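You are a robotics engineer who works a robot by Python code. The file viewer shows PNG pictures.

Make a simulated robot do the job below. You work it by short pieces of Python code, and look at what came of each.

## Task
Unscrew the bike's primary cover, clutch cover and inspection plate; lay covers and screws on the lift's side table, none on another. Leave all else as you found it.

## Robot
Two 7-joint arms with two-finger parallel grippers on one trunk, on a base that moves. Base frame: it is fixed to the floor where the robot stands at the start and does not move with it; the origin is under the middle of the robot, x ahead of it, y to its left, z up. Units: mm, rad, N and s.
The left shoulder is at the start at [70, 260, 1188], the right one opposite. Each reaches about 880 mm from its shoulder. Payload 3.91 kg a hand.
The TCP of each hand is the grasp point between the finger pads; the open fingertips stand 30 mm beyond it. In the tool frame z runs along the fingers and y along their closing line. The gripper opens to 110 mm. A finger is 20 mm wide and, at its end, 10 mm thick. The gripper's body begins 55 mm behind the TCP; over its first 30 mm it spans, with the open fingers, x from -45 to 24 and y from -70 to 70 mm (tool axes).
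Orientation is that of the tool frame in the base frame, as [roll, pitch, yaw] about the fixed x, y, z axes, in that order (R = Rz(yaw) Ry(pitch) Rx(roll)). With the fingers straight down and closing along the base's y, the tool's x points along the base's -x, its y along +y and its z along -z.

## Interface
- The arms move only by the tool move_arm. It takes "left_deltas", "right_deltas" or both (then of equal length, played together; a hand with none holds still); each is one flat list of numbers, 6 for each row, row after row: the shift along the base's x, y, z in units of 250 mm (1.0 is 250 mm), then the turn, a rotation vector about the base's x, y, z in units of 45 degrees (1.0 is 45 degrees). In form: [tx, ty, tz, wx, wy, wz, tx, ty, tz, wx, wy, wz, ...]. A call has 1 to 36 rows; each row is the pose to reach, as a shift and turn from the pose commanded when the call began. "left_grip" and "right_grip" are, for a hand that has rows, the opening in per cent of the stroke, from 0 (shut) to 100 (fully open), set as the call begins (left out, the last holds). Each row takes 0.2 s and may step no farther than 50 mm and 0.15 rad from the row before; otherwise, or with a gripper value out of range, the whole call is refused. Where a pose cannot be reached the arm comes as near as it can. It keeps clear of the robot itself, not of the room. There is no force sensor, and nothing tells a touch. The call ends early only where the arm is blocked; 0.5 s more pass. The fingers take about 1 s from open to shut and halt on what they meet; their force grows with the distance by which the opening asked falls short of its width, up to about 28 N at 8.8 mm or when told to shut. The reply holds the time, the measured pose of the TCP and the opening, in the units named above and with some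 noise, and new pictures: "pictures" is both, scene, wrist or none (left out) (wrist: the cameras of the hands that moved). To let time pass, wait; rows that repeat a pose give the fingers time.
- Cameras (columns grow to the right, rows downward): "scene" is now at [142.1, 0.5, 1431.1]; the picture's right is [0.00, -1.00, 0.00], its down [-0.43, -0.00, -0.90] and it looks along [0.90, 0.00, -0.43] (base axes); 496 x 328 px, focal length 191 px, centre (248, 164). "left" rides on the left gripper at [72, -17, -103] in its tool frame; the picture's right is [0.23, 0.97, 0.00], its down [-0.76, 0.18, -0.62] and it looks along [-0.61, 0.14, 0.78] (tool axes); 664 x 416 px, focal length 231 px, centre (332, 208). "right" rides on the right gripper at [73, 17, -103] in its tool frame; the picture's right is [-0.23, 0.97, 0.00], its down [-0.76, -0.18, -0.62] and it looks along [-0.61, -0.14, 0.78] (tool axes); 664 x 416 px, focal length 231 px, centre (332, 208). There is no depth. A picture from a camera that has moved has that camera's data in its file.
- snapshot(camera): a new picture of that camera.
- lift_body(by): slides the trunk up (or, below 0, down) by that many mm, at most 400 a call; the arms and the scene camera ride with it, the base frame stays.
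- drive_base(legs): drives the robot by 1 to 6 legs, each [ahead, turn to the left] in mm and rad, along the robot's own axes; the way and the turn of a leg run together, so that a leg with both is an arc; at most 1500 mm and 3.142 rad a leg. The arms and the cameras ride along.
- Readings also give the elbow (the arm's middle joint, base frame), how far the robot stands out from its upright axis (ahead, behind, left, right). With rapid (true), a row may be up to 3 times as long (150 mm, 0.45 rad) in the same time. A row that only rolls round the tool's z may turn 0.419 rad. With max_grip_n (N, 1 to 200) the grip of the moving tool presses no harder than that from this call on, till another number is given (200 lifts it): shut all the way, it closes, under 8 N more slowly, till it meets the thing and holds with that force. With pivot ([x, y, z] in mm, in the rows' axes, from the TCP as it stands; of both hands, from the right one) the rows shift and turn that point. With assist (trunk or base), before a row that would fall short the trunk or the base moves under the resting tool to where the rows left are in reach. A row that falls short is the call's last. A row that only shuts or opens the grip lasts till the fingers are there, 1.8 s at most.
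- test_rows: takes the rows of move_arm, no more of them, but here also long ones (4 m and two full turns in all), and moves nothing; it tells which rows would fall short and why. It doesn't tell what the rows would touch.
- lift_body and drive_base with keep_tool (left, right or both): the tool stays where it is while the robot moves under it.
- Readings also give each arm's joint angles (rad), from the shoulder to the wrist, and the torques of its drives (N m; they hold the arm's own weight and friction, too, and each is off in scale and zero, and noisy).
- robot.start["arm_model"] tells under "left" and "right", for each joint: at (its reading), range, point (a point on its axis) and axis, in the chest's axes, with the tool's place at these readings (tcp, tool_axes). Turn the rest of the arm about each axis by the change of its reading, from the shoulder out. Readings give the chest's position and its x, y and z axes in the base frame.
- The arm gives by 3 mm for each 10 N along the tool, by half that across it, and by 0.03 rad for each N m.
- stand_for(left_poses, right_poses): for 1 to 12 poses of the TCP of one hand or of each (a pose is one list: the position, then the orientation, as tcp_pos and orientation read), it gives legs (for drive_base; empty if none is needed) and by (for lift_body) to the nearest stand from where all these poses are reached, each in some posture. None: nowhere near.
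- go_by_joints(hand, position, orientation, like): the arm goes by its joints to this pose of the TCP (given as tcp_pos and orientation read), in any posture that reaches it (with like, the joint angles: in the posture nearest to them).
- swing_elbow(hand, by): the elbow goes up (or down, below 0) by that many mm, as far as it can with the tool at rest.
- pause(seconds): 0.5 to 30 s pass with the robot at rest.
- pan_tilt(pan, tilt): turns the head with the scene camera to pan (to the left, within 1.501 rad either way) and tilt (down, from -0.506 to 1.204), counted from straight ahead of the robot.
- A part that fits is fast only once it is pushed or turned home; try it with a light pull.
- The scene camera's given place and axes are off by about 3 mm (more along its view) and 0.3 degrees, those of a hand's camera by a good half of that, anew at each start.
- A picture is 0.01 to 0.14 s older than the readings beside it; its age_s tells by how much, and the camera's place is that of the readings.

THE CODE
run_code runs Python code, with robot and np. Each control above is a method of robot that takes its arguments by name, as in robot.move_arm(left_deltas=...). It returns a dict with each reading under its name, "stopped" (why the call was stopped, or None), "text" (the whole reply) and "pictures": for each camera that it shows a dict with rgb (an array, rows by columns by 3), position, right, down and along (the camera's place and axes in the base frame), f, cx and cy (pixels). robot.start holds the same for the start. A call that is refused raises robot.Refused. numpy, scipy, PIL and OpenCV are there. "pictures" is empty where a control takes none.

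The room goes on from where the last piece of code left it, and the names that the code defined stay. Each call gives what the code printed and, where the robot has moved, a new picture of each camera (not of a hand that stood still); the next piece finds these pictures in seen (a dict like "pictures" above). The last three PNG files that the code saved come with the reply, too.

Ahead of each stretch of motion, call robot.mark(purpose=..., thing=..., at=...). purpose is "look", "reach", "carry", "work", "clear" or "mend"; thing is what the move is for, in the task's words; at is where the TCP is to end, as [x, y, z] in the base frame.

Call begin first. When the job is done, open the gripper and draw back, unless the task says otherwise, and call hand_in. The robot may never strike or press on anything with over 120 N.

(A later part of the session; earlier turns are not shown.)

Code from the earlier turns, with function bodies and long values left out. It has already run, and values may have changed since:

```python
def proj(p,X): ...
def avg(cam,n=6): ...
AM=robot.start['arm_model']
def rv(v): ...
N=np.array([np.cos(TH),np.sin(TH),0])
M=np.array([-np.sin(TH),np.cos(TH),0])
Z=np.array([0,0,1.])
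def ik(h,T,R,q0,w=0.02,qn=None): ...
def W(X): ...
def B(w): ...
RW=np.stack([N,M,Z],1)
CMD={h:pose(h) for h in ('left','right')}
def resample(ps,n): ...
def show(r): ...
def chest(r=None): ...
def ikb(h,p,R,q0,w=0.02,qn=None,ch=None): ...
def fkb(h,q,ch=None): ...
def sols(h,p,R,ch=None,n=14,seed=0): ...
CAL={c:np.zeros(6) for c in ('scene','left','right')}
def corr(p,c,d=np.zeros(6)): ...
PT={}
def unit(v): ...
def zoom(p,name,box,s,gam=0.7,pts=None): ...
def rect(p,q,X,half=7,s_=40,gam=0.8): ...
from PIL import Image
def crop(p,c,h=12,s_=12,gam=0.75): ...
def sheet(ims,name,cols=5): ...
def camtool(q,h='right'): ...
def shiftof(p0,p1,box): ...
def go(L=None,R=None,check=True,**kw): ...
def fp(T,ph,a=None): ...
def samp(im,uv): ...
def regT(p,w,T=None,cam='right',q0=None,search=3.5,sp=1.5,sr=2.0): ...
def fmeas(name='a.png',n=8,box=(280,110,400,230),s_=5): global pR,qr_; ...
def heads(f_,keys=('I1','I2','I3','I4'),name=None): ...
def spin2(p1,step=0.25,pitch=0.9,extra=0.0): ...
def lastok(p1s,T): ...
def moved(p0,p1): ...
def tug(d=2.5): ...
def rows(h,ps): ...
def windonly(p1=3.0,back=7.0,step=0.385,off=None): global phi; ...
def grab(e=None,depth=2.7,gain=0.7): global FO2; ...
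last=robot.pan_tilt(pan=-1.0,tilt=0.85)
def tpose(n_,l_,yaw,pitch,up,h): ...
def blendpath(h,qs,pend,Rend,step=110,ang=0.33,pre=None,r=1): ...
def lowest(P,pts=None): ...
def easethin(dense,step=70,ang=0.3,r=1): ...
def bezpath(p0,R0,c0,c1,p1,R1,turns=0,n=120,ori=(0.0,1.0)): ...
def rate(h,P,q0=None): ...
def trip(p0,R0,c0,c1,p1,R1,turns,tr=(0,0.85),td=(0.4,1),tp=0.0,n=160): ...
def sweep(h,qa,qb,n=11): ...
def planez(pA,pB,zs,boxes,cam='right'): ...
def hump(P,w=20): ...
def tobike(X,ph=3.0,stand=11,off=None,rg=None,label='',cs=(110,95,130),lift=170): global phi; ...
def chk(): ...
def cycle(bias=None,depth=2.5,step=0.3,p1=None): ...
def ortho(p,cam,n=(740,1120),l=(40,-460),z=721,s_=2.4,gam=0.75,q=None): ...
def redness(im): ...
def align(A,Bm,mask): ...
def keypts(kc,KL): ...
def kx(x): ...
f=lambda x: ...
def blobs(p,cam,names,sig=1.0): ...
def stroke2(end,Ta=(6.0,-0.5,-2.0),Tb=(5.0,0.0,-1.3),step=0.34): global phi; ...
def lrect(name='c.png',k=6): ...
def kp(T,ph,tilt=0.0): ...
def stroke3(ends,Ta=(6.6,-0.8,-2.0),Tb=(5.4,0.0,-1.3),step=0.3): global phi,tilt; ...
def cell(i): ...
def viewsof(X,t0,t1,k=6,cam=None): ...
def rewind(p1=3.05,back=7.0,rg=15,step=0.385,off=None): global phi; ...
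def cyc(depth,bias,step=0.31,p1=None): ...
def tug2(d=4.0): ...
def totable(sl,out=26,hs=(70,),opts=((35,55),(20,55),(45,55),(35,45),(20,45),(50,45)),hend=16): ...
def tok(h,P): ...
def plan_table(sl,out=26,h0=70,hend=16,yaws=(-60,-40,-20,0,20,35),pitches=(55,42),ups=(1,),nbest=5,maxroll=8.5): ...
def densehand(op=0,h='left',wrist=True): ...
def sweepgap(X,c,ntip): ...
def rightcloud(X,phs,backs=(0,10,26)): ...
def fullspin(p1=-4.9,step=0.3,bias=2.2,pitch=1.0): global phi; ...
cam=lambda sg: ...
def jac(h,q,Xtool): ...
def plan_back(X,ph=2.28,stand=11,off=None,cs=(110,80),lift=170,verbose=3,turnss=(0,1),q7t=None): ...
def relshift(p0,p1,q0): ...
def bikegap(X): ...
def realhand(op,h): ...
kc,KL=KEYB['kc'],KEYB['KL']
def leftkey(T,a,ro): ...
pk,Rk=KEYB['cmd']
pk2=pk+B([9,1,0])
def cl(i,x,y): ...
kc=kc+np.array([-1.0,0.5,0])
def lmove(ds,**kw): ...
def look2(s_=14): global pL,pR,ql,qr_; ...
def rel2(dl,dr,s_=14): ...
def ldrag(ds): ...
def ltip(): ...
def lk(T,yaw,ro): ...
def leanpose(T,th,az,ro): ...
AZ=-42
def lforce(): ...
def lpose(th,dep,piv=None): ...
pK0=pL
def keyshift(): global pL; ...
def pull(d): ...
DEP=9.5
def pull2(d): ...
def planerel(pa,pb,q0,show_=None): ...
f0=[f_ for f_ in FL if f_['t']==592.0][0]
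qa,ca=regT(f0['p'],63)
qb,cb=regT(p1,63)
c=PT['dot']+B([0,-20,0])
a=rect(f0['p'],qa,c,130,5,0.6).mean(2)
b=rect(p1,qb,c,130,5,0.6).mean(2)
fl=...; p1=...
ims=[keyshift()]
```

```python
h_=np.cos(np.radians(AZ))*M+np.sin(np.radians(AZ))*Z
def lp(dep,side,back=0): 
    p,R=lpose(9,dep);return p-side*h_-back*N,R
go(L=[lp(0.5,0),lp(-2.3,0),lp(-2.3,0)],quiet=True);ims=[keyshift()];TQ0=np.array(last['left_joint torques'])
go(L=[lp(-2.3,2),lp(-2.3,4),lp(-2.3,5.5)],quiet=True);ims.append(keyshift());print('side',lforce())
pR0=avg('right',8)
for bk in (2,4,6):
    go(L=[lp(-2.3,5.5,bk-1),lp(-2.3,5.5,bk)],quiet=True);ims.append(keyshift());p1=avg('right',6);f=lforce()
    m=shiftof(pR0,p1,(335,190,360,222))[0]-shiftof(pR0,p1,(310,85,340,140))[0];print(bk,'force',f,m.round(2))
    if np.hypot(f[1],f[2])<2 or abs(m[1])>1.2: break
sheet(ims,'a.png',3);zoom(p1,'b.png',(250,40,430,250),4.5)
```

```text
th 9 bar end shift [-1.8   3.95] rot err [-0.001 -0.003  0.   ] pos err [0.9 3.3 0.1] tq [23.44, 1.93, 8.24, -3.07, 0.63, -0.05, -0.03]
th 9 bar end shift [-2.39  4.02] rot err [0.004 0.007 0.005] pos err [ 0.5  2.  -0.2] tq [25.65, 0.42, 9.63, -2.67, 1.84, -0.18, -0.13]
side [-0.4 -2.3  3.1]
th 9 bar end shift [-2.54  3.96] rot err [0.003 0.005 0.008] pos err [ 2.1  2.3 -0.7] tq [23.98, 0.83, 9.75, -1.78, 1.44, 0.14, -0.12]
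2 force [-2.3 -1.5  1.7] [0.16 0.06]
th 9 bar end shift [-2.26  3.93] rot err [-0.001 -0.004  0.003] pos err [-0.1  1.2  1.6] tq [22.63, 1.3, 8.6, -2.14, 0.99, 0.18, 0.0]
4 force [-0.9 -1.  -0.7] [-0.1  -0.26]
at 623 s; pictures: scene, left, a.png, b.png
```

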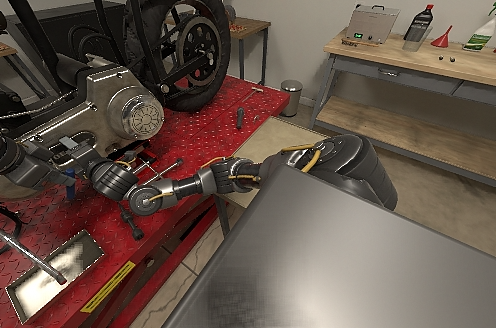

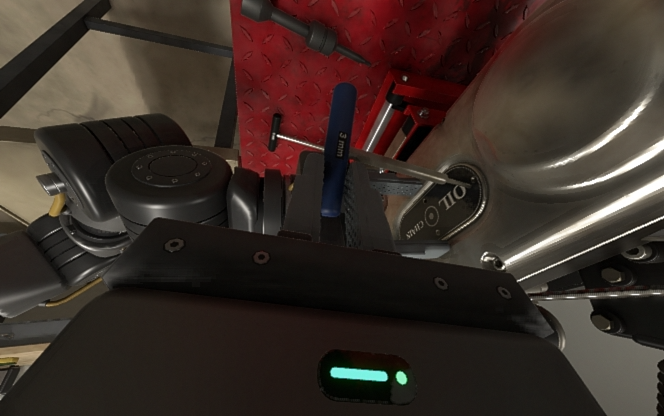

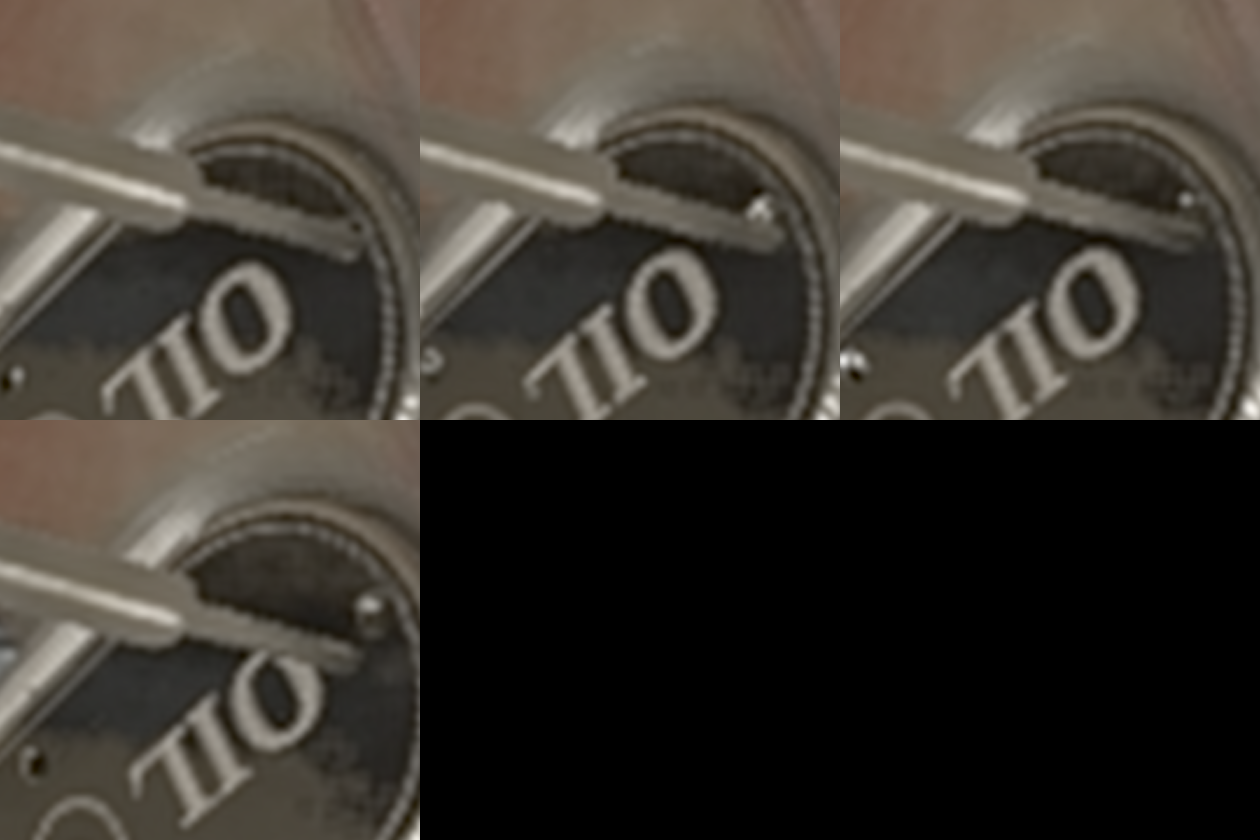

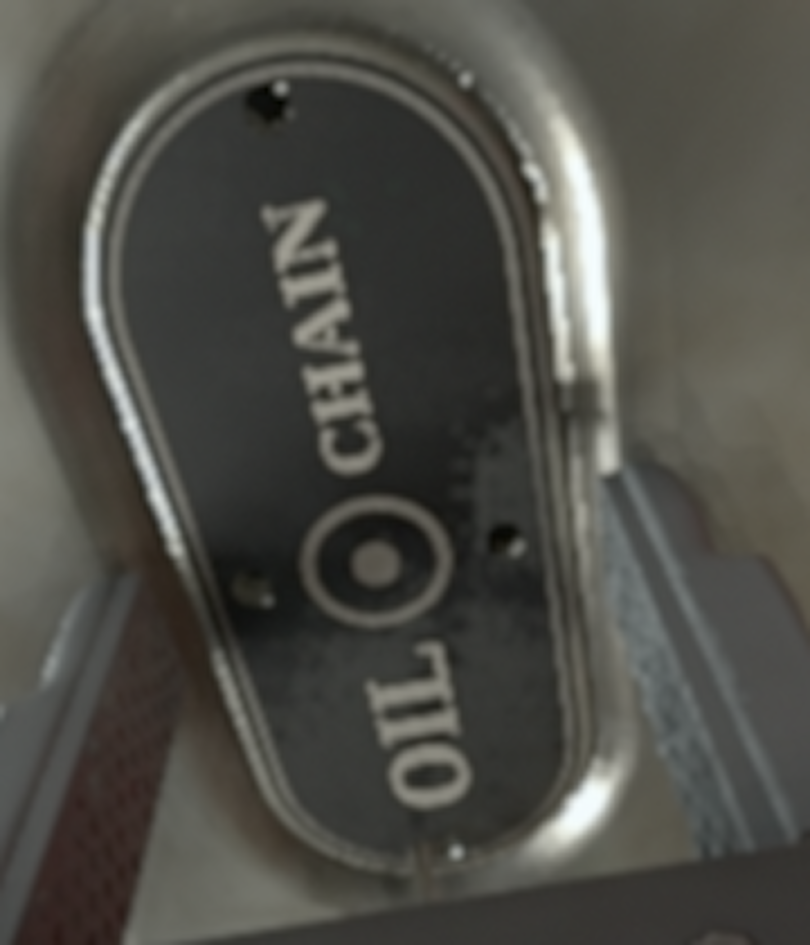

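```python
import inspect
from PIL import Image
for c in ('scene','left','right'):
    r=robot.snapshot(camera=c)
    Image.fromarray(r['pictures'][c]['rgb']).resize((992,656) if c=='scene' else (996,624),Image.LANCZOS).save(f'{c}_now.png')
show(last)
```

```text
t=623.3 stopped=None
 left W=[ 848.   -70.  1046.9] err=[-0.1  1.2  1.6] rot=[-0.001 -0.004  0.003] grip=15.7 q=[ 1.84 -0.01 -1.67  1.21 -1.22  0.18  1.3 ]
 right W=[ 943.  -139.4 1009.9] err=[-1.7  0.4 -1. ] rot=[-0.018  0.001  0.01 ] grip=62.9 q=[ 0.78  0.28 -1.11  1.66  0.92 -0.8  -1.31]
at 623 s; pictures: scene_now.png, left_now.png, right_now.png
```

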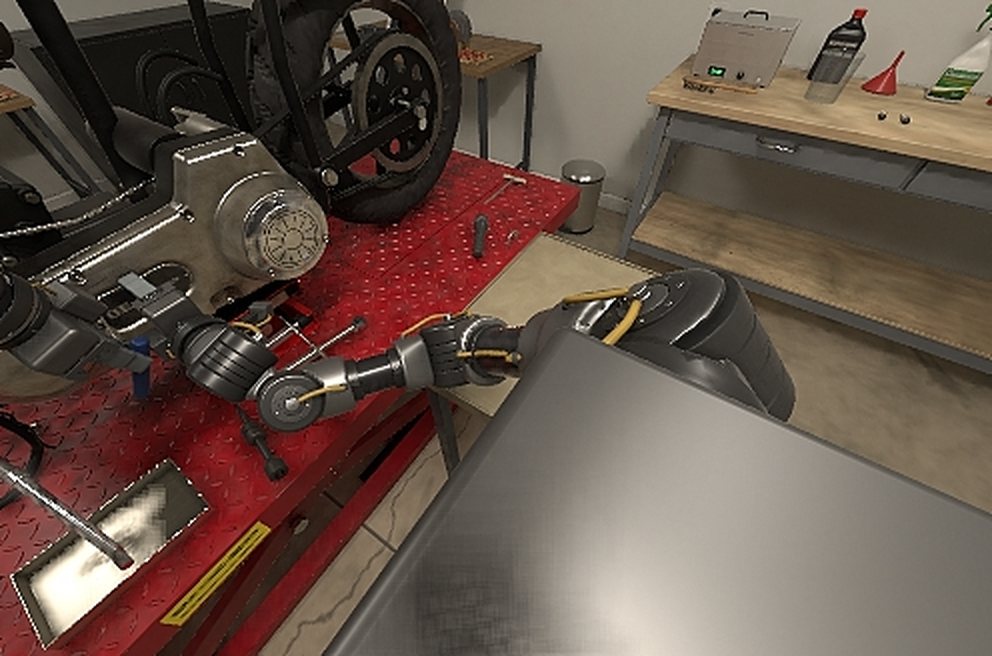

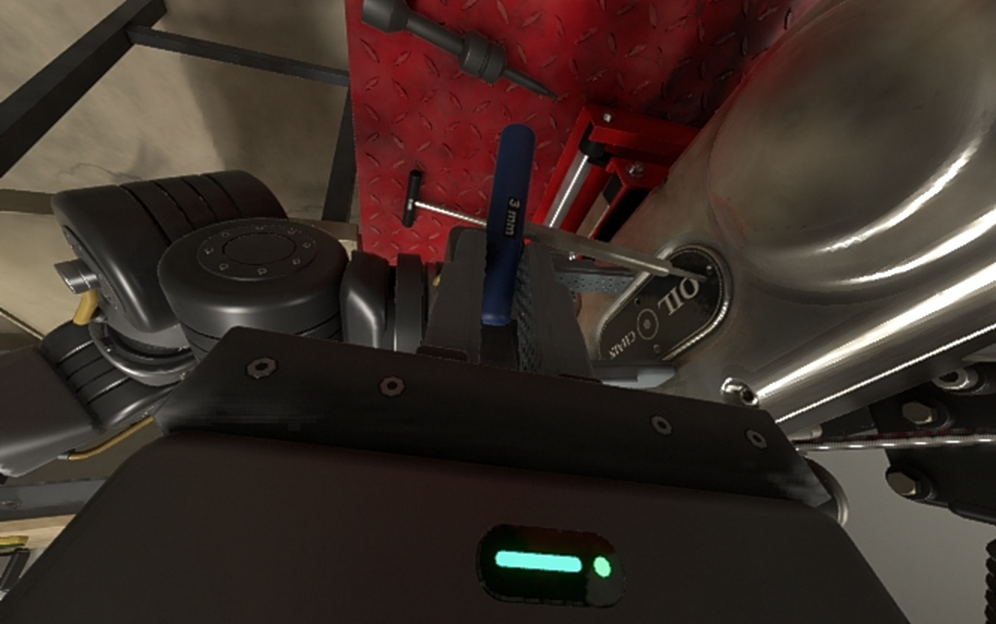

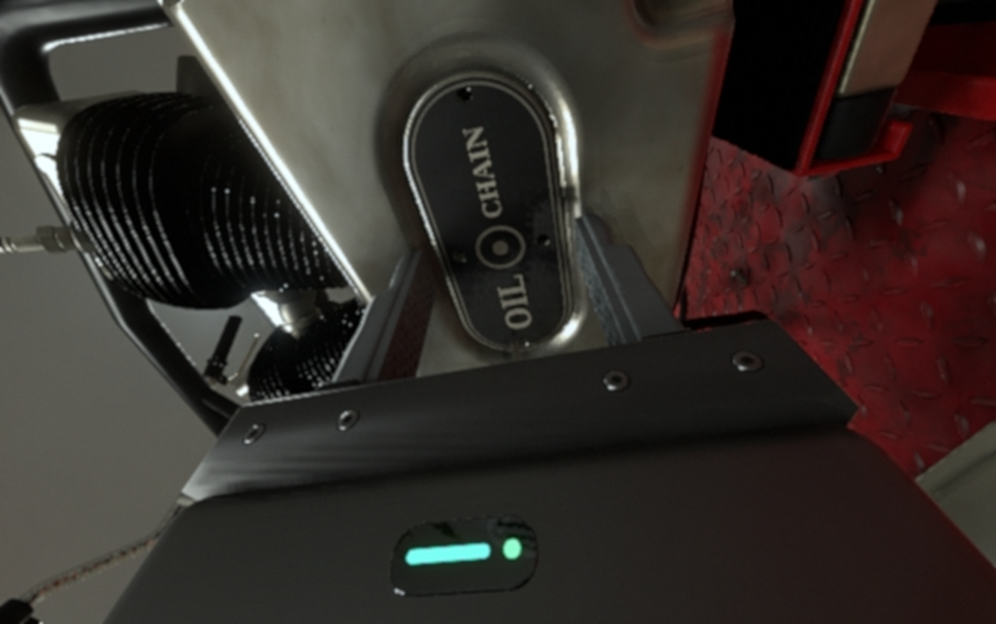

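```python
pL=avg('left',10);pR=avg('right',10);pS=avg('scene',10)
zoom(pL,'a.png',(440,215,560,310),8)
zoom(pL,'b.png',(250,95,370,175),8)
zoom(pS,'c.png',(0,50,200,210),5)
print({k:W(v).round(1) for k,v in PT.items()})
print(np.array(AM['right']['range']),np.array(AM['left']['range']))
```

```text
{'C1': array([ 921.3, -292.5,  976.1]), 'C2': array([ 921.6, -408.9,  975.6]), 'FL': array([969.5, 218.7, 746.7]), 'FR': array([958.5,   2.8, 746.6]), 'I2': array([ 971.2, -140.5,  993.5]), 'I3': array([ 971.4,  -81.6, 1012.4]), 'I4': array([ 971.4, -140.4, 1031.3]), 'NL': array([832.7, 225.3, 746.7]), 'NR': array([822.2,   8.8, 746.7]), 'cc': array([ 920.3, -349.8, 1008.8]), 'foot': array([818. , 108.1, 781.5]), 'klabel': array([897.8, 168.9, 744. ]), 'ktip': array([892.4,  49.9, 729.3]), 'lab1': array([762.8, 143.1, 704.7]), 'lab2': array([761.3, -17. , 708.1]), 'tablec': array([ 752.3, -379.5,  727.1]), 'trayfloor': array([987.5, 217. , 700.4]), 'C3': array([ 920.3, -349.6, 1075.9]), 'I1': array([ 972.3, -199.6, 1012.3]), 'P1': array([ 985.1, -231.6,  926.5]), 'P2': array([984.6, -79.7, 937. ]), 'P3': array([ 985.1,   52.6, 1004.2]), 'P4': array([ 984.4, -101.7, 1078.2]), 'P5': array([ 981.3, -247.3, 1088. ]), 'P6': array([ 975.2, -356.2, 1141.3]), 'blacktip': array([1062. , -311.6,  770.6]), 'kbfar': array([764.8, -49.1, 889.6]), 'kbtip': array([878.2,  -7.1, 936.4]), 'kb8tip': array([881.1,  -8.4, 934.5]), 'dot': array([ 980. , -140.5, 1012.1]), 'plate': array([ 976.4, -142.5, 1012.1])}
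[[-1.152  2.967]
 [-0.401  2.566]
 [-2.566  2.566]
 [ 0.035  2.513]
 [-1.466  1.466]
 [-2.007  2.007]
 [-3.002  3.002]] [[-1.152  2.967]
 [-0.401  2.566]
 [-2.566  2.566]
 [ 0.035  2.513]
 [-1.466  1.466]
 [-2.007  2.007]
 [-3.002  3.002]]
at 623 s; pictures: a.png, b.png, c.png
```

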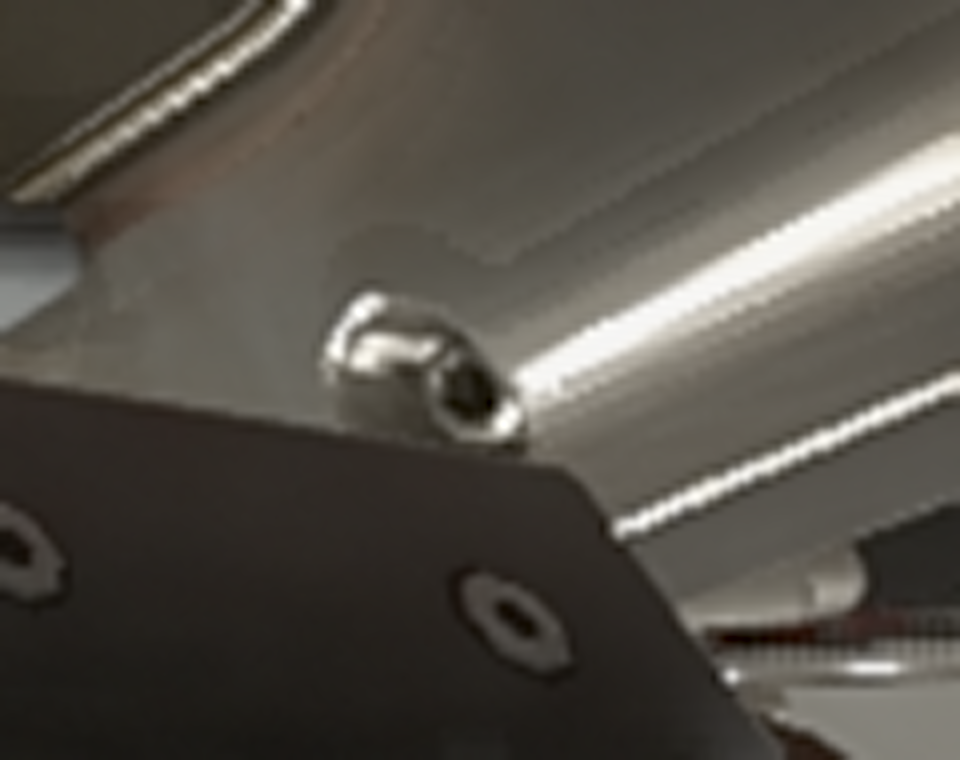

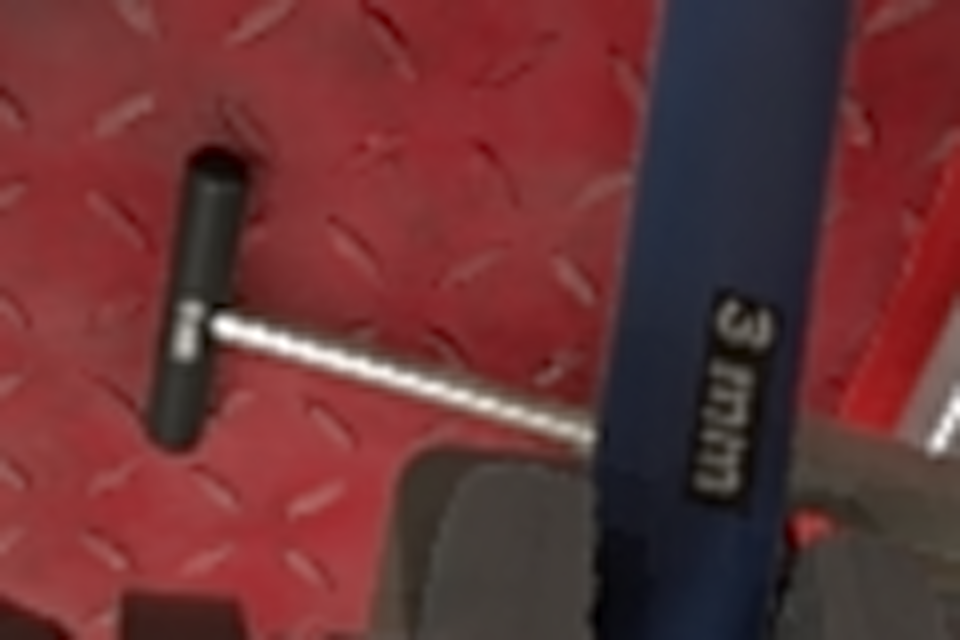

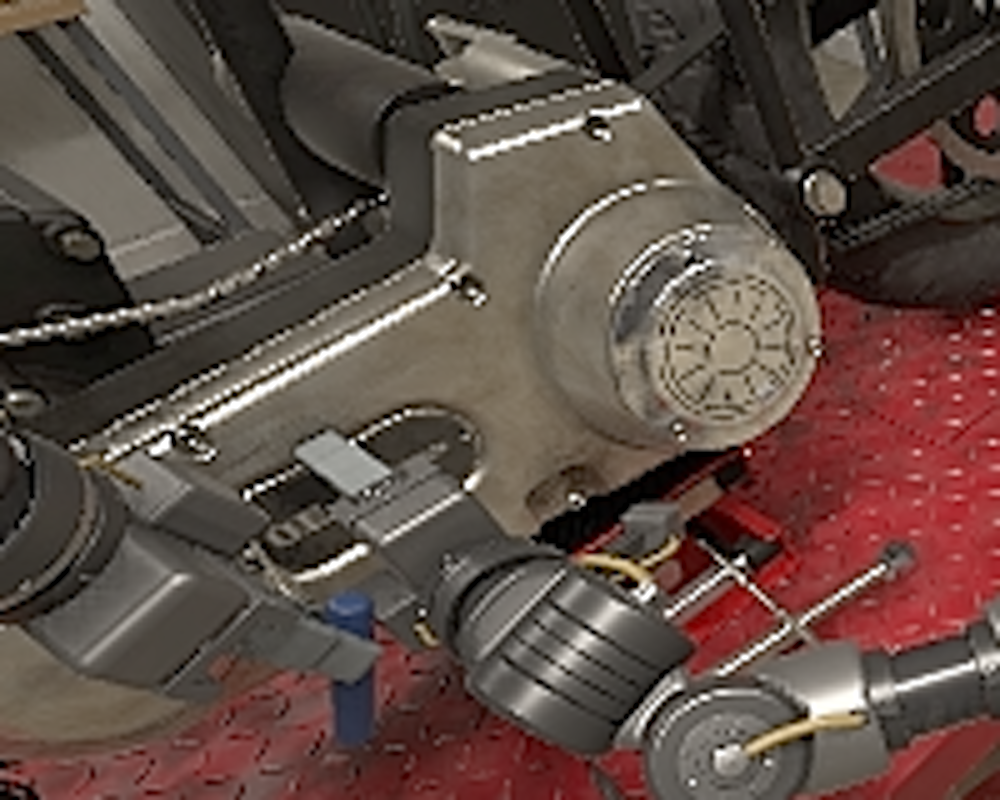

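```python
print(last['text'])
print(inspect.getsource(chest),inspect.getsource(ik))
p,R,P=fkb('right',np.array(last['right_joint angles']));print(W(P).round(0),W(p));print(np.round((P-p)@R,1))
import time
t0=time.time();s=sols('right',*CMD['right']);print(time.time()-t0,len(s))
```

```text
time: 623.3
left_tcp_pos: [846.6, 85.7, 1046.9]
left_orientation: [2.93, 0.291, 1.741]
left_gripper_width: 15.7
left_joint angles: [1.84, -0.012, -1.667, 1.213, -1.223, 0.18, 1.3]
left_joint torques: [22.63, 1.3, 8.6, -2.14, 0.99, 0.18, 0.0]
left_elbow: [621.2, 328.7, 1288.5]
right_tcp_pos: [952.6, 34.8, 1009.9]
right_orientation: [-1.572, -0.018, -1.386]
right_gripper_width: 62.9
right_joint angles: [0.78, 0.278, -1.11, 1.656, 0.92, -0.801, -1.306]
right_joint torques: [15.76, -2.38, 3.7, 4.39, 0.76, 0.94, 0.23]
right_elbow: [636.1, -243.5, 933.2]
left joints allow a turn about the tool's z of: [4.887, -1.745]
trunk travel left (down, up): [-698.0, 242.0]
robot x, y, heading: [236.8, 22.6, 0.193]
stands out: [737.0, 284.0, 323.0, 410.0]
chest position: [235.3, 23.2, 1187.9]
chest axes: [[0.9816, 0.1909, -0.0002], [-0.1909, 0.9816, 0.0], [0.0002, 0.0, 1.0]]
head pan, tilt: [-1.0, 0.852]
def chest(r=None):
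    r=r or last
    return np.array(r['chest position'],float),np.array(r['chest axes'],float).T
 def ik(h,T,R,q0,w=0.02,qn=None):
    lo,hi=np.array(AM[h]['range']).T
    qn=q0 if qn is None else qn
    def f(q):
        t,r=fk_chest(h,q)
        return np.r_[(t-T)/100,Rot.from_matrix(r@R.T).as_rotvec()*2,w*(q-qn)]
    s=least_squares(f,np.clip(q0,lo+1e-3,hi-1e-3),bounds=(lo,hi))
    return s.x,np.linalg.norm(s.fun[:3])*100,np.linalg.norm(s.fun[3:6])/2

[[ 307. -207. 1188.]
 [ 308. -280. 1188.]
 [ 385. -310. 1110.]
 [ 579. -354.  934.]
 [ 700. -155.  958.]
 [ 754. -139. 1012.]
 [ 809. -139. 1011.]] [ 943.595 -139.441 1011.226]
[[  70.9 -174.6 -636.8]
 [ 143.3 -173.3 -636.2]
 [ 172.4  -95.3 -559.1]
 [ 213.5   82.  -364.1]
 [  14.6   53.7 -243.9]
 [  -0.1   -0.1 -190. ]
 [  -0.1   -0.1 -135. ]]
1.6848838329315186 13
at 623 s; pictures: none, as the robot has not moved
```

```python
def stance(bn,bl,psi,z=1188):
    c=B([bn,bl,z]);return c,RW@rv(Z*psi)
SCR={'C1':(921.3,-292.5,976.1),'C2':(921.6,-408.9,975.6),'C3':(920.3,-349.6,1075.9),'P1':(985.1,-231.6,926.5),'P2':(984.6,-79.7,937),'P3':(985.1,52.6,1004.2),'P4':(984.4,-101.7,1078.2),'P5':(983,-247.3,1088),'P6':(980,-355,1142),'P7':(985,-448,1025)}
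def restpose(X,d,al,be,zz=15,a=None):
    """left hand with the shaft between its fingers d before the tip X; al: angle of fingers to shaft; be: 0 from the left, 90 from above"""
    a=N if a is None else a;m=unit(M-a*(a@M));u=np.cross(a,m);rad=np.cos(np.radians(be))*m+np.sin(np.radians(be))*u
    z=np.cos(np.radians(al))*a-np.sin(np.radians(al))*rad;x=unit(-a+z*(z@a));R=np.stack([x,np.cross(z,x),z],1)
    return X-d*a-zz*z,R
def best(h,p,R,ch,q0s):
    lo,hi=np.array(AM[h]['range']).T;o=[]
    for q0 in q0s:
        q,e,er=ikb(h,p,R,q0,w=0.01,ch=ch)
        if e<1 and er<0.01: o.append((np.min(np.minimum(q-lo,hi-q)[:6]),q))
    return max(o,key=lambda t:t[0]) if o else (-1,None)
Q0=[[0.5,0.3,-0.6,1.8,0,0,0],[0.8,0.3,-1.1,1.6,0.9,-0.8,0],[0.2,0.9,-0.3,2.0,-0.3,0.5,0]]
Q0L=[[1.0,0.3,-1.1,1.6,0,0,1.5],[1.0,0.3,-1.1,1.6,0,0,-1.5],[1.6,0.1,-1.6,1.2,-1,0,1.3]]
for st in [(235,-22,0.0),(235,-22,-0.4),(150,-22,-0.4),(235,-22,-0.7)]:
    ch=stance(*st);print(st)
    for k,w in SCR.items():
        X=B(w);p,R=fp(X-217*N,0.0);m,q=best('right',p,R,ch,Q0)
        ml=[best('left',*restpose(X,60,al,be),ch,Q0L)[0] for al,be in ((55,0),(55,40),(70,20))]
        print('  ',k,'R %.2f'%m,None if q is None else q.round(1),'L',np.round(ml,2))
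```

```text
(235, -22, 0.0)
   C1 R 0.00 [-0.3  0.1 -0.   2.5  0.  -0.6  0. ] L [0.18 0.14 0.22]
   C2 R 0.09 [-0.4  0.6  0.1  2.4  0.2 -0.5  0.5] L [-1 -1 -1]
   C3 R -1.00 None L [ 0.1 -1.   0.1]
   P1 R 0.27 [-0.1  0.1 -0.4  2.2  0.5 -0.5 -0.2] L [0.25 0.24 0.26]
   P2 R 0.16 [-0.1 -0.2 -0.6  2.1  0.6 -0.3 -0.5] L [0.62 0.64 0.65]
   P3 R 0.00 [ 0.2 -0.4 -1.1  1.8  1.2 -0.3 -0.7] L [0.94 0.66 0.74]
   P4 R 0.06 [ 0.3 -0.3 -0.9  2.4  1.4 -0.6 -1.1] L [0.61 0.52 0.64]
   P5 R -1.00 None L [0.35 0.19 0.32]
   P6 R -1.00 None L [ 0.03 -1.   -1.  ]
   P7 R 0.19 [-0.2  0.8  0.2  2.3  0.  -0.6  0.8] L [-1 -1 -1]
(235, -22, -0.4)
   C1 R 0.26 [ 0.5  0.5 -1.3  2.3  0.9 -0.7  0.1] L [0.63 0.63 0.78]
   C2 R 0.33 [ 0.6  0.8 -1.3  2.2  0.7 -0.6  0.6] L [0.32 0.35 0.5 ]
   C3 R 0.11 [ 0.3  0.3 -0.5  2.4 -0.1 -1.   0.5] L [0.49 0.49 0.72]
   P1 R 0.57 [ 0.5  0.3 -1.3  1.9  0.9 -0.6  0.2] L [0.75 0.82 0.88]
   P2 R 0.28 [ 0.4 -0.1 -1.4  1.7  1.1 -0.5 -0.1] L [0.75 0.63 0.8 ]
   P3 R -1.00 None L [0.6  0.48 0.69]
   P4 R 0.13 [ 0.6 -0.3 -1.3  2.   1.3 -0.8 -0.6] L [0.56 0.56 0.7 ]
   P5 R 0.30 [ 0.7  0.2 -1.1  2.2  1.  -1.  -0.2] L [0.77 0.74 0.73]
   P6 R 0.25 [ 0.7  0.3 -0.5  2.3 -0.4 -1.1  0.9] L [0.67 0.47 0.68]
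   P7 R 0.48 [ 0.8  0.8 -1.1  2.   0.3 -0.6  0.9] L [0.32 0.22 0.35]
(150, -22, -0.4)
   C1 R 0.53 [ 0.6  0.4 -1.2  2.   0.7 -0.7  0.4] L [0.61 0.66 0.72]
   C2 R 0.59 [ 0.7  0.7 -1.2  1.9  0.5 -0.5  0.7] L [0.4  0.33 0.43]
   C3 R 0.38 [ 0.8  0.6 -1.1  2.1  0.4 -0.9  0.7] L [0.53 0.49 0.64]
   P1 R 0.56 [ 0.6  0.2 -1.2  1.6  0.7 -0.5  0.4] L [0.69 0.76 0.78]
   P2 R 0.21 [ 0.6 -0.2 -1.3  1.4  0.9 -0.5  0.2] L [1.05 0.88 0.92]
   P3 R -1.00 None L [0.93 0.82 0.86]
   P4 R 0.19 [ 0.8 -0.2 -1.3  1.7  1.  -0.9 -0.1] L [0.89 0.55 0.73]
   P5 R 0.56 [ 0.8  0.2 -1.1  1.9  0.6 -0.9  0.3] L [0.73 0.56 0.71]
   P6 R 0.55 [ 0.9  0.4 -0.8  2.  -0.1 -0.9  0.9] L [0.62 0.41 0.51]
   P7 R 0.76 [ 0.8  0.6 -1.   1.8  0.2 -0.5  0.9] L [-1 -1 -1]
(235, -22, -0.7)
   C1 R 0.50 [ 0.6  0.3 -1.4  2.   0.6 -0.7  0.4] L [0.56 0.53 0.56]
   C2 R 0.58 [ 0.8  0.5 -1.3  1.9  0.3 -0.5  0.8] L [0.66 0.67 0.87]
   C3 R 0.37 [ 0.9  0.4 -1.3  2.1  0.3 -0.9  0.8] L [0.56 0.43 0.63]
   P1 R 0.43 [ 0.6  0.  -1.4  1.7  0.6 -0.5  0.4] L [0.72 0.62 0.72]
   P2 R 0.11 [ 0.5 -0.3 -1.5  1.5  0.9 -0.5  0.1] L [0.55 0.37 0.58]
   P3 R -1.00 None L [0.46 0.28 0.52]
   P4 R 0.04 [ 0.7 -0.4 -1.4  1.8  1.  -0.9 -0.1] L [0.32 0.3  0.43]
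   P5 R 0.40 [ 0.8 -0.  -1.2  2.   0.5 -0.9  0.4] L [0.49 0.44 0.6 ]
   P6 R 0.54 [ 1.   0.2 -1.   2.  -0.1 -0.9  1. ] L [0.69 0.52 0.81]
   P7 R 0.77 [ 0.9  0.4 -1.1  1.7  0.1 -0.5  0.9] L [0.63 0.68 0.8 ]
at 623 s; pictures: none, as the robot has not moved
```

```python
from scipy.spatial import cKDTree
def keycloud(kc,KL,L=121,hb=44):
    return np.array([kc+s_*KL[:,0] for s_ in np.linspace(-hb,hb,7)]+[kc+d*KL[:,2] for d in np.linspace(10,L,10)])
pL0,RL0=CMD['left'];pa=pk2+B([0,95,45])
print(W(pL0),W(pa),W(RL0.T).round(2),W(Rk.T).round(2))
HL=realhand(16,'left');KC=keycloud(kc,KL)
res=[]
for turns in (0,1,-1):
  for tr in ((0.1,0.9),(0.25,0.95)):
    p1=pL0+B([-35,0,0])
    D=[(pL0+(p1-pL0)*t,RL0) for t in np.linspace(0,1,10)]
    D2,roll=trip(p1,RL0,p1+B([-130,60,-20]),pa+B([-70,30,130]),pa,Rk,turns,tr=tr,td=(0.1,0.9),n=80)
    if abs(roll)>5: continue
    D+=D2+[(pa+(pk2+B([0,12,38])-pa)*t,Rk) for t in np.linspace(0,1,10)[1:]]
    P=easethin(D,step=60,ang=0.3,r=2)
    g=[round(bikegap(W(p+HL@R.T)).min()) for p,R in P];gk=[round(bikegap(W(p+KC@R.T)).min()) for p,R in P]
    print(turns,tr,round(roll,2),tok('left',P),rate('left',P),g,gk);res.append(P)
pR0,RR0=CMD['right'];print(W(pR0))
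pe,Re=fp(B([770,-200,1000]),2.6)
D=[(pR0-60*t*N,RR0) for t in np.linspace(0,1,10)]
D2,roll=trip(pR0-60*N,RR0,pR0-120*N,pe+B([30,30,0]),pe,Re,1,tr=(0.25,1),n=60);print(roll)
PR=easethin(D+D2,step=60,ang=0.36,r=2);print(tok('right',PR),rate('right',PR))
HR=realhand(63,'right')
for P in res:
    n=max(len(P),len(PR));print([round(cKDTree(a[0]+np.vstack([HL,KC])@a[1].T).query(b[0]+HR@b[1].T)[0].min()) for a,b in zip(resample(P,n),resample(PR,n))])
```

```text
[ 848.139  -71.181 1045.294] [862.434 269.556 800.577] [[ 0.01  0.96 -0.29]
 [ 0.98  0.04  0.2 ]
 [ 0.2  -0.28 -0.94]] [[ 0.77  0.    0.64]
 [-0.09 -0.99  0.1 ]
 [ 0.63 -0.14 -0.76]]
0 (0.1, 0.9) 1.72 True {'n': 13, 'err': np.float64(0.0), 'marg': np.float64(0.21), 'travel': np.float64(4.0), 'maxstep': np.float64(0.48), 'q': array([ 1.38,  0.59, -1.97,  1.67, -0.5 , -0.68, -0.83])} [73, 80, 80, 83, 93, 113, 131, 123, 126, 99, 85, 56, 43] [15, 44, 64, 83, 94, 101, 101, 69, 32, 29, 35, 35, 35]
0 (0.25, 0.95) 1.72 True {'n': 13, 'err': np.float64(0.0), 'marg': np.float64(0.21), 'travel': np.float64(4.2), 'maxstep': np.float64(0.51), 'q': array([ 1.38,  0.59, -1.97,  1.67, -0.5 , -0.68, -0.83])} [74, 80, 78, 85, 97, 118, 130, 122, 124, 100, 85, 56, 43] [15, 44, 61, 72, 78, 85, 92, 62, 31, 29, 35, 35, 35]
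-1 (0.1, 0.9) -4.56 False {'n': 21, 'err': np.float64(47.8), 'marg': np.float64(0.0), 'travel': np.float64(8.1), 'maxstep': np.float64(1.38), 'q': array([ 0.33, -0.27,  0.16,  1.69,  0.2 , -1.31,  2.69])} [74, 80, 78, 81, 82, 97, 105, 108, 109, 112, 129, 131, 125, 123, 123, 124, 114, 102, 85, 56, 43] [16, 45, 54, 73, 107, 119, 133, 138, 133, 116, 100, 88, 78, 75, 65, 36, 26, 27, 35, 35, 35]
-1 (0.25, 0.95) -4.56 False {'n': 22, 'err': np.float64(32.8), 'marg': np.float64(0.0), 'travel': np.float64(8.1), 'maxstep': np.float64(1.23), 'q': array([ 0.33, -0.25,  0.15,  1.69,  0.16, -1.31,  2.75])} [74, 80, 79, 86, 84, 100, 110, 121, 127, 126, 133, 127, 125, 126, 126, 122, 112, 104, 97, 85, 56, 43] [16, 45, 62, 70, 92, 106, 123, 120, 109, 97, 86, 79, 78, 75, 80, 75, 48, 34, 30, 35, 35, 35]
[ 944.701 -139.738 1010.9  ]
4.170796326794896
True {'n': 16, 'err': np.float64(0.0), 'marg': np.float64(0.08), 'travel': np.float64(4.6), 'maxstep': np.float64(0.33), 'q': array([ 0.31,  0.32, -1.06,  2.41,  1.39, -0.64,  2.06])}
[8, 11, 57, 98, 119, 153, 196, 246, 295, 327, 313, 289, 287, 307, 307, 308]
[8, 11, 59, 106, 151, 179, 215, 257, 305, 326, 314, 289, 287, 307, 307, 308]
[8, 11, 44, 58, 74, 94, 115, 140, 163, 169, 175, 211, 251, 306, 334, 347, 358, 370, 366, 327, 308]
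[8, 11, 62, 97, 112, 123, 137, 168, 186, 195, 194, 219, 254, 298, 321, 352, 360, 369, 377, 365, 327, 308]
at 623 s; pictures: scene
```

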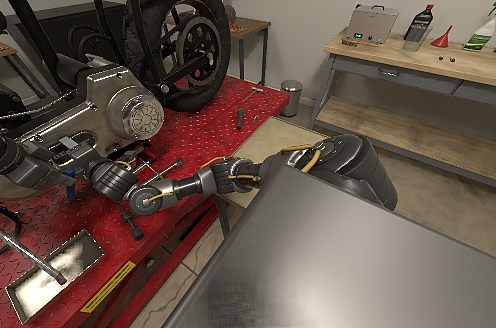

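```python
p1=pL0+B([-35,6,0])
D=[(pL0+(p1-pL0)*t,RL0) for t in np.linspace(0,1,10)]
D2,roll=trip(p1,RL0,p1+B([-130,60,-20]),pa+B([-70,30,130]),pa,Rk,0,tr=(0.1,0.9),td=(0.1,0.9),n=80)
D+=D2+[(pa+(pk2+B([0,12,38])-pa)*t,Rk) for t in np.linspace(0,1,10)[1:]]
PL=easethin(D,step=48,ang=0.25,r=2)
pe,Re=fp(B([820,-255,975]),2.6)
D=[(pR0-60*t*N,RR0) for t in np.linspace(0,1,10)]
D2,roll=trip(pR0-60*N,RR0,pR0-120*N,pe+B([-10,50,0]),pe,Re,1,tr=(0.2,1),n=60)
PR=[(pR0,RR0)]+easethin(D+D2,step=60,ang=0.36,r=2);print(len(PL),rate('right',PR),min(hump(PR,63)[3:]))
n=max(len(PL),len(PR));print([round(cKDTree(a[0]+np.vstack([HL,KC])@a[1].T).query(b[0]+HR@b[1].T)[0].min()) for a,b in zip(resample(PL,n),resample(PR,n))])
robot.mark(purpose='carry',thing='3 mm key back to its tray',at=[float(x) for x in pk2])
go(L=PL,R=PR,rapid=True);phi=2.6
pL=avg('left',6);q=corr(pL,CAL['left']);pt,Rt=camtool(q,'left')
zoom(pL,'a.png',(0,0,664,416),1.6,pts=[proj(q,pt+Rt@k) for k in keypts(kc,KL)])
```

```text
15 {'n': 17, 'err': np.float64(0.0), 'marg': np.float64(0.18), 'travel': np.float64(4.9), 'maxstep': np.float64(0.38), 'q': array([ 0.32,  0.55, -0.93,  2.22,  1.05, -0.69,  2.59])} 78
[14, 20, 45, 91, 116, 137, 167, 206, 249, 287, 327, 366, 350, 341, 337, 343, 345]
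t=627.1 stopped=None
 left W=[861.5 186.3 794. ] err=[-1.  -0.2  0.4] rot=[ 0.004  0.004 -0.004] grip=15.7 q=[ 1.38  0.59 -1.96  1.68 -0.5  -0.68 -0.83]
 right W=[ 789.4 -255.5  974.3] err=[-0.6 -0.5 -0.7] rot=[-0.012 -0.001 -0.   ] grip=62.9 q=[ 0.23  0.48 -0.79  2.22  0.92 -0.67  2.56]
at 627 s; pictures: scene, right, left, a.png
```

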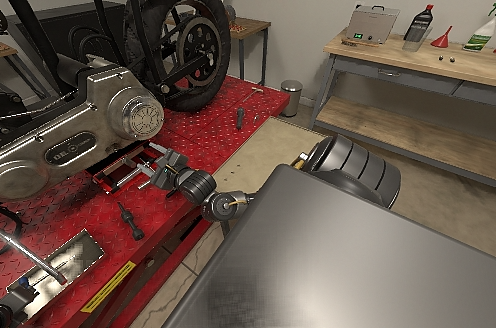

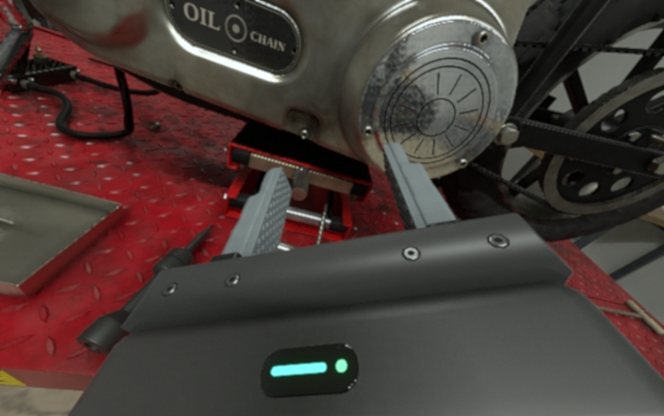

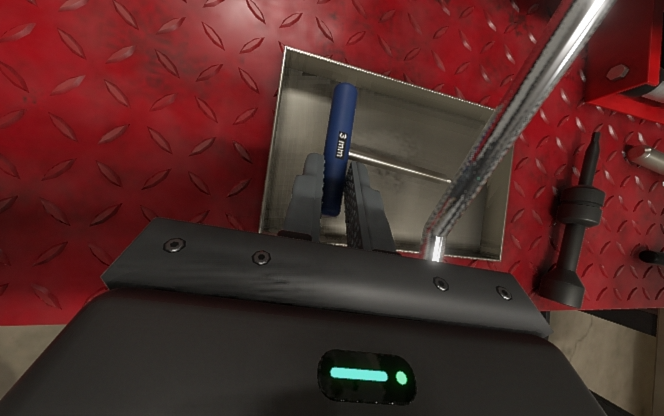

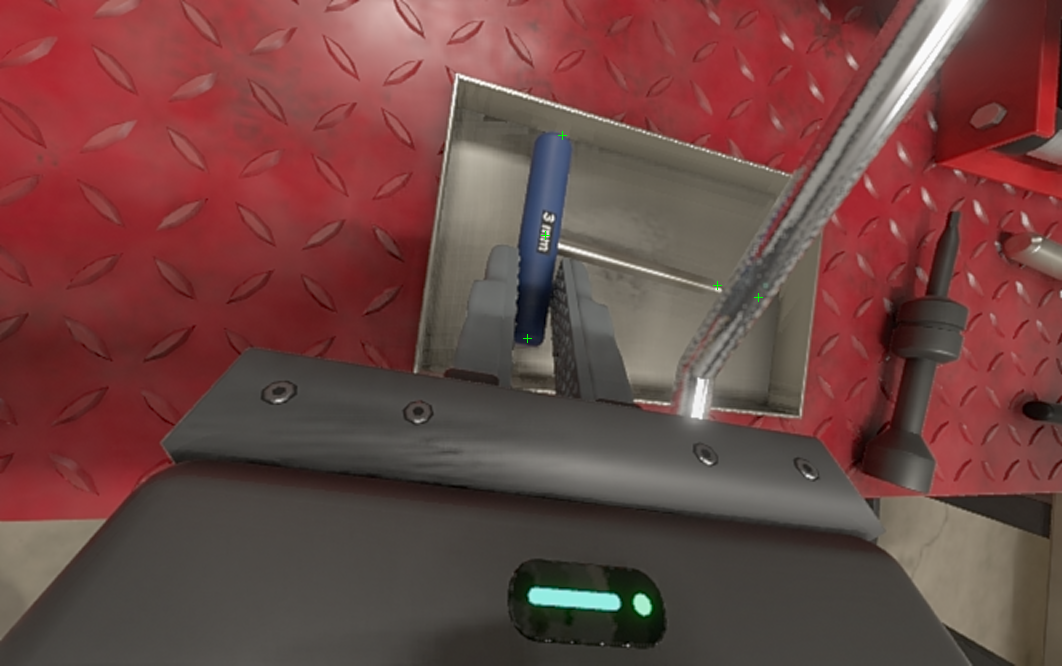

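```python
go(L=[(pk2+B(d),Rk) for d in ([0,3,20],[0,0,8],[0,0,3],[0,0,1.5])],quiet=True)
robot.mark(purpose='clear',thing='3 mm key',at=[float(x) for x in pk2-45*Rk[:,2]])
go(L=[CMD['left']],lg=30,quiet=True)
p,R=CMD['left']
go(L=[(p-d*R[:,2],R) for d in (8,25,50)])
pR=avg('right',8);pR_pre=pR
zoom(pR,'a.png',(220,90,420,270),5)
```

```text
t=630.0 stopped=None
 left W=[830.5 182.4 796. ] err=[-0.2  1.1  0.8] rot=[-0.    -0.003 -0.003] grip=32.8 q=[ 1.38  0.62 -1.98  1.79 -0.51 -0.77 -0.79]
 right W=[ 789.1 -255.7  974.2] err=[-0.9 -0.7 -0.8] rot=[-0.015 -0.002 -0.   ] grip=62.9 q=[ 0.23  0.48 -0.78  2.23  0.92 -0.68  2.55]
at 630 s; pictures: scene, left, a.png
```

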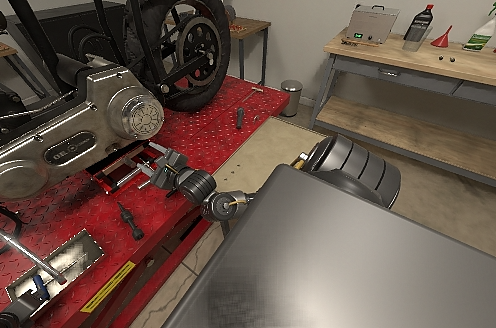

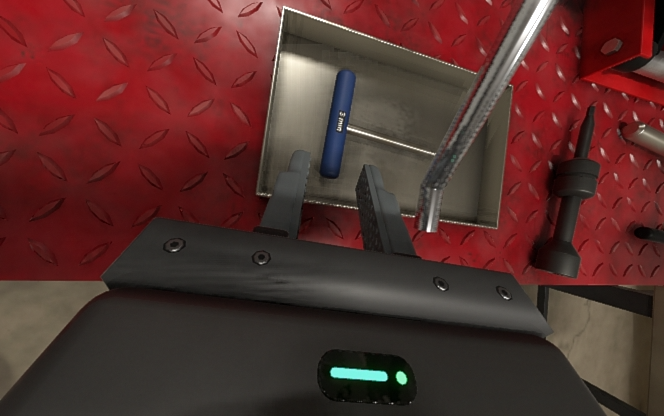

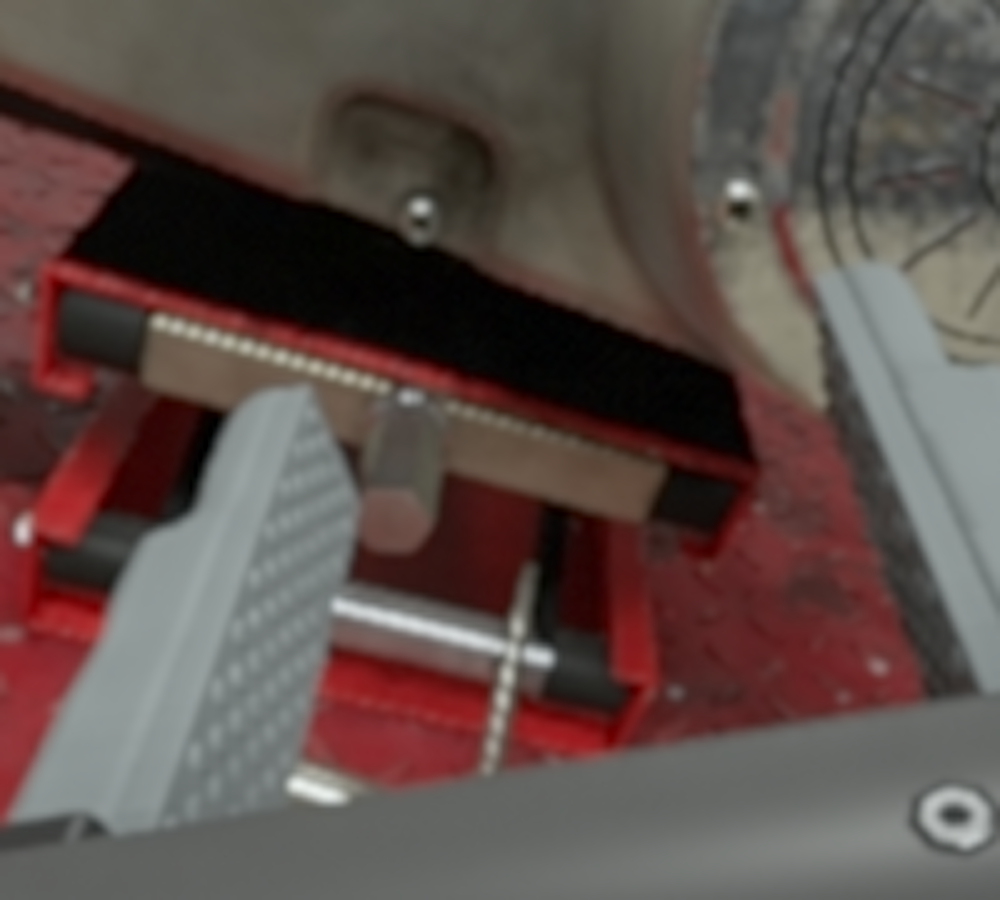

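```python
H0=B([831,-292,728.5]);T0k=B([1061,-311,772]);sk=unit(T0k-H0)
for st in [(200,-22,-0.45),(220,-40,-0.5)]:
    ch=stance(*st);print(st)
    for al,be in ((60,90),(60,70),(70,90),(70,70)):
        p,R=restpose(H0+75*sk,0,al,be,zz=20,a=sk);s=sols('left',p,R,ch,n=6)
        X=W(p+realhand(30,'left')@R.T)
        print(al,be,[(round(m,2),q.round(1),e.round()) for m,q,e in s[:2]],'gap',bikegap(X).min().round(),'zmin',X[:,2].min().round())
    for k in ('C1','C2','P6'):
        for al,be in ((60,0),(60,30)):
            s=sols('left',*restpose(B(SCR[k]),60,al,be),ch,n=5);print(k,al,be,[(round(m,2),q.round(1),e.round()) for m,q,e in s[:2]])
```

```text
(200, -22, -0.45)
60 90 [(np.float64(0.24), array([ 0.9, -0.2, -1. ,  0.6, -0. , -1.1,  1.3]), array([616., -31., 985.])), (np.float64(0.15), array([ 0.9, -0.2, -0.8,  0.5,  0.3, -1. ,  0.8]), array([591., -49., 977.]))] gap 56.0 zmin 728.0
60 70 [(np.float64(0.41), array([ 0.8,  0. , -0.9,  0.9, -0.1, -0.9,  1.4]), array([623.,  40., 937.])), (np.float64(0.23), array([ 0.7, -0.2, -0.5,  0.9,  0.3, -0.9,  0.7]), array([569.,   2., 915.]))] gap 54.0 zmin 721.0
70 90 [(np.float64(0.16), array([ 1. , -0.2, -0.7,  0.4, -0.1, -1.1,  1.1]), array([ 616.,  -58., 1018.])), (np.float64(0.12), array([ 1. , -0.3, -0.6,  0.4,  0.1, -1. ,  0.9]), array([ 607.,  -64., 1014.]))] gap 56.0 zmin 728.0
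70 70 [(np.float64(0.38), array([ 0.8, -0. , -0.7,  0.8, -0.3, -0.9,  1.4]), array([633.,  27., 956.])), (np.float64(0.24), array([ 0.7, -0.2, -0.3,  0.9,  0. , -1. ,  0.8]), array([589.,  -2., 933.]))] gap 55.0 zmin 721.0
C1 60 0 [(np.float64(0.66), array([ 0.6,  0.3, -0.6,  1.6, -0.1, -0.3,  2.2]), array([620., 152., 899.]))]
C1 60 30 [(np.float64(0.66), array([ 0.8,  0.3, -0.6,  1.6, -0.7, -0.8,  2.3]), array([674., 127., 960.])), (np.float64(0.2), array([ 1.8,  0.3, -2.4,  1.7,  0. , -0.6, -2.8]), array([ 740.,  101., 1262.]))]
C2 60 0 [(np.float64(0.34), array([ 0.7, -0.1, -0.6,  1.2, -0.1, -0.3,  1.9]), array([600.,  30., 921.])), (np.float64(0.0), array([ 1.6, -0. , -2.6,  1.1,  0.6, -0.7, -2.7]), array([ 706.,   -5., 1164.]))]
C2 60 30 [(np.float64(0.32), array([ 0.9, -0.1, -0.5,  1.2, -0.4, -0.8,  1.9]), array([630.,   6., 967.])), (np.float64(0.05), array([ 1.8, -0.1, -2.5,  1.3, -0. , -0.4, -2.5]), array([ 686.,  -25., 1261.]))]
P6 60 0 [(np.float64(0.49), array([ 1. ,  0.1, -0.5,  1.4, -0.4, -0.5,  2.2]), array([681.,  57., 999.])), (np.float64(0.27), array([ 1.8,  0.3, -2.3,  1.4,  0.4, -0.5, -2.7]), array([ 738.,   93., 1263.]))]
P6 60 30 [(np.float64(0.41), array([ 1.2,  0. , -0.4,  1.2, -0.9, -0.9,  2.3]), array([ 702.,   17., 1084.])), (np.float64(0.21), array([ 2.1,  0.1, -2.4,  1.3, -0.2, -0.2, -2.6]), array([ 695.,   57., 1352.]))]
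(220, -40, -0.5)
60 90 [(np.float64(0.42), array([ 0.8,  0. , -1. ,  1. , -0. , -1.3,  1.4]), array([655.,  -3., 950.])), (np.float64(0.33), array([ 0.8, -0.1, -0.9,  0.9,  0.4, -1.2,  0.8]), array([622., -23., 931.]))] gap 56.0 zmin 728.0
60 70 [(np.float64(0.55), array([ 0.7,  0.1, -0.9,  1.2, -0.1, -1. ,  1.4]), array([651.,  57., 915.])), (np.float64(0.32), array([ 0.6, -0.1, -0.5,  1.2,  0.3, -1. ,  0.7]), array([579.,  10., 882.]))] gap 54.0 zmin 721.0
70 90 [(np.float64(0.36), array([ 0.9, -0. , -0.8,  0.9, -0.2, -1.3,  1.3]), array([651., -21., 958.])), (np.float64(0.3), array([ 0.8, -0.1, -0.7,  0.9,  0.2, -1.3,  0.9]), array([629., -32., 945.]))] gap 56.0 zmin 728.0
70 70 [(np.float64(0.5), array([ 0.7,  0.1, -0.6,  1.1, -0.4, -1. ,  1.5]), array([655.,  41., 925.])), (np.float64(0.32), array([ 0.6, -0.1, -0.3,  1.1,  0. , -1.1,  0.8]), array([595.,   4., 895.]))] gap 55.0 zmin 721.0
C1 60 0 [(np.float64(0.77), array([ 0.5,  0.4, -0.7,  1.7, -0.1, -0.4,  2.2]), array([647., 163., 894.]))]
C1 60 30 [(np.float64(0.48), array([ 0.8,  0.4, -0.7,  1.8, -0.7, -0.9,  2.5]), array([712., 137., 964.])), (np.float64(0.09), array([ 1.8,  0.4, -2.3,  1.8, -0. , -0.7, -2.9]), array([ 779.,  113., 1247.]))]
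C2 60 0 [(np.float64(0.46), array([ 0.6,  0.1, -0.6,  1.4, -0.1, -0.3,  2. ]), array([625.,  39., 900.])), (np.float64(0.07), array([ 1.6,  0.1, -2.5,  1.4,  0.7, -0.8, -2.9]), array([ 750.,   -4., 1164.]))]
C2 60 30 [(np.float64(0.41), array([ 0.8,  0. , -0.5,  1.4, -0.4, -0.9,  2. ]), array([655.,   6., 943.])), (np.float64(0.09), array([ 1.9,  0. , -2.5,  1.5, -0.1, -0.6, -2.5]), array([ 725.,  -30., 1277.]))]
P6 60 0 [(np.float64(0.62), array([ 0.9,  0.2, -0.5,  1.6, -0.4, -0.6,  2.4]), array([714.,  65., 985.])), (np.float64(0.11), array([ 1.8,  0.4, -2.2,  1.6,  0.4, -0.6, -2.9]), array([ 777.,  107., 1253.]))]
P6 60 30 [(np.float64(0.33), array([ 1.3,  0.2, -0.6,  1.4, -1.1, -0.8,  2.7]), array([ 755.,   37., 1097.])), (np.float64(0.32), array([ 2.1,  0.3, -2.2,  1.5, -0.3, -0.3, -2.6]), array([ 737.,   70., 1354.]))]
at 630 s; pictures: none, as the robot has not moved
```

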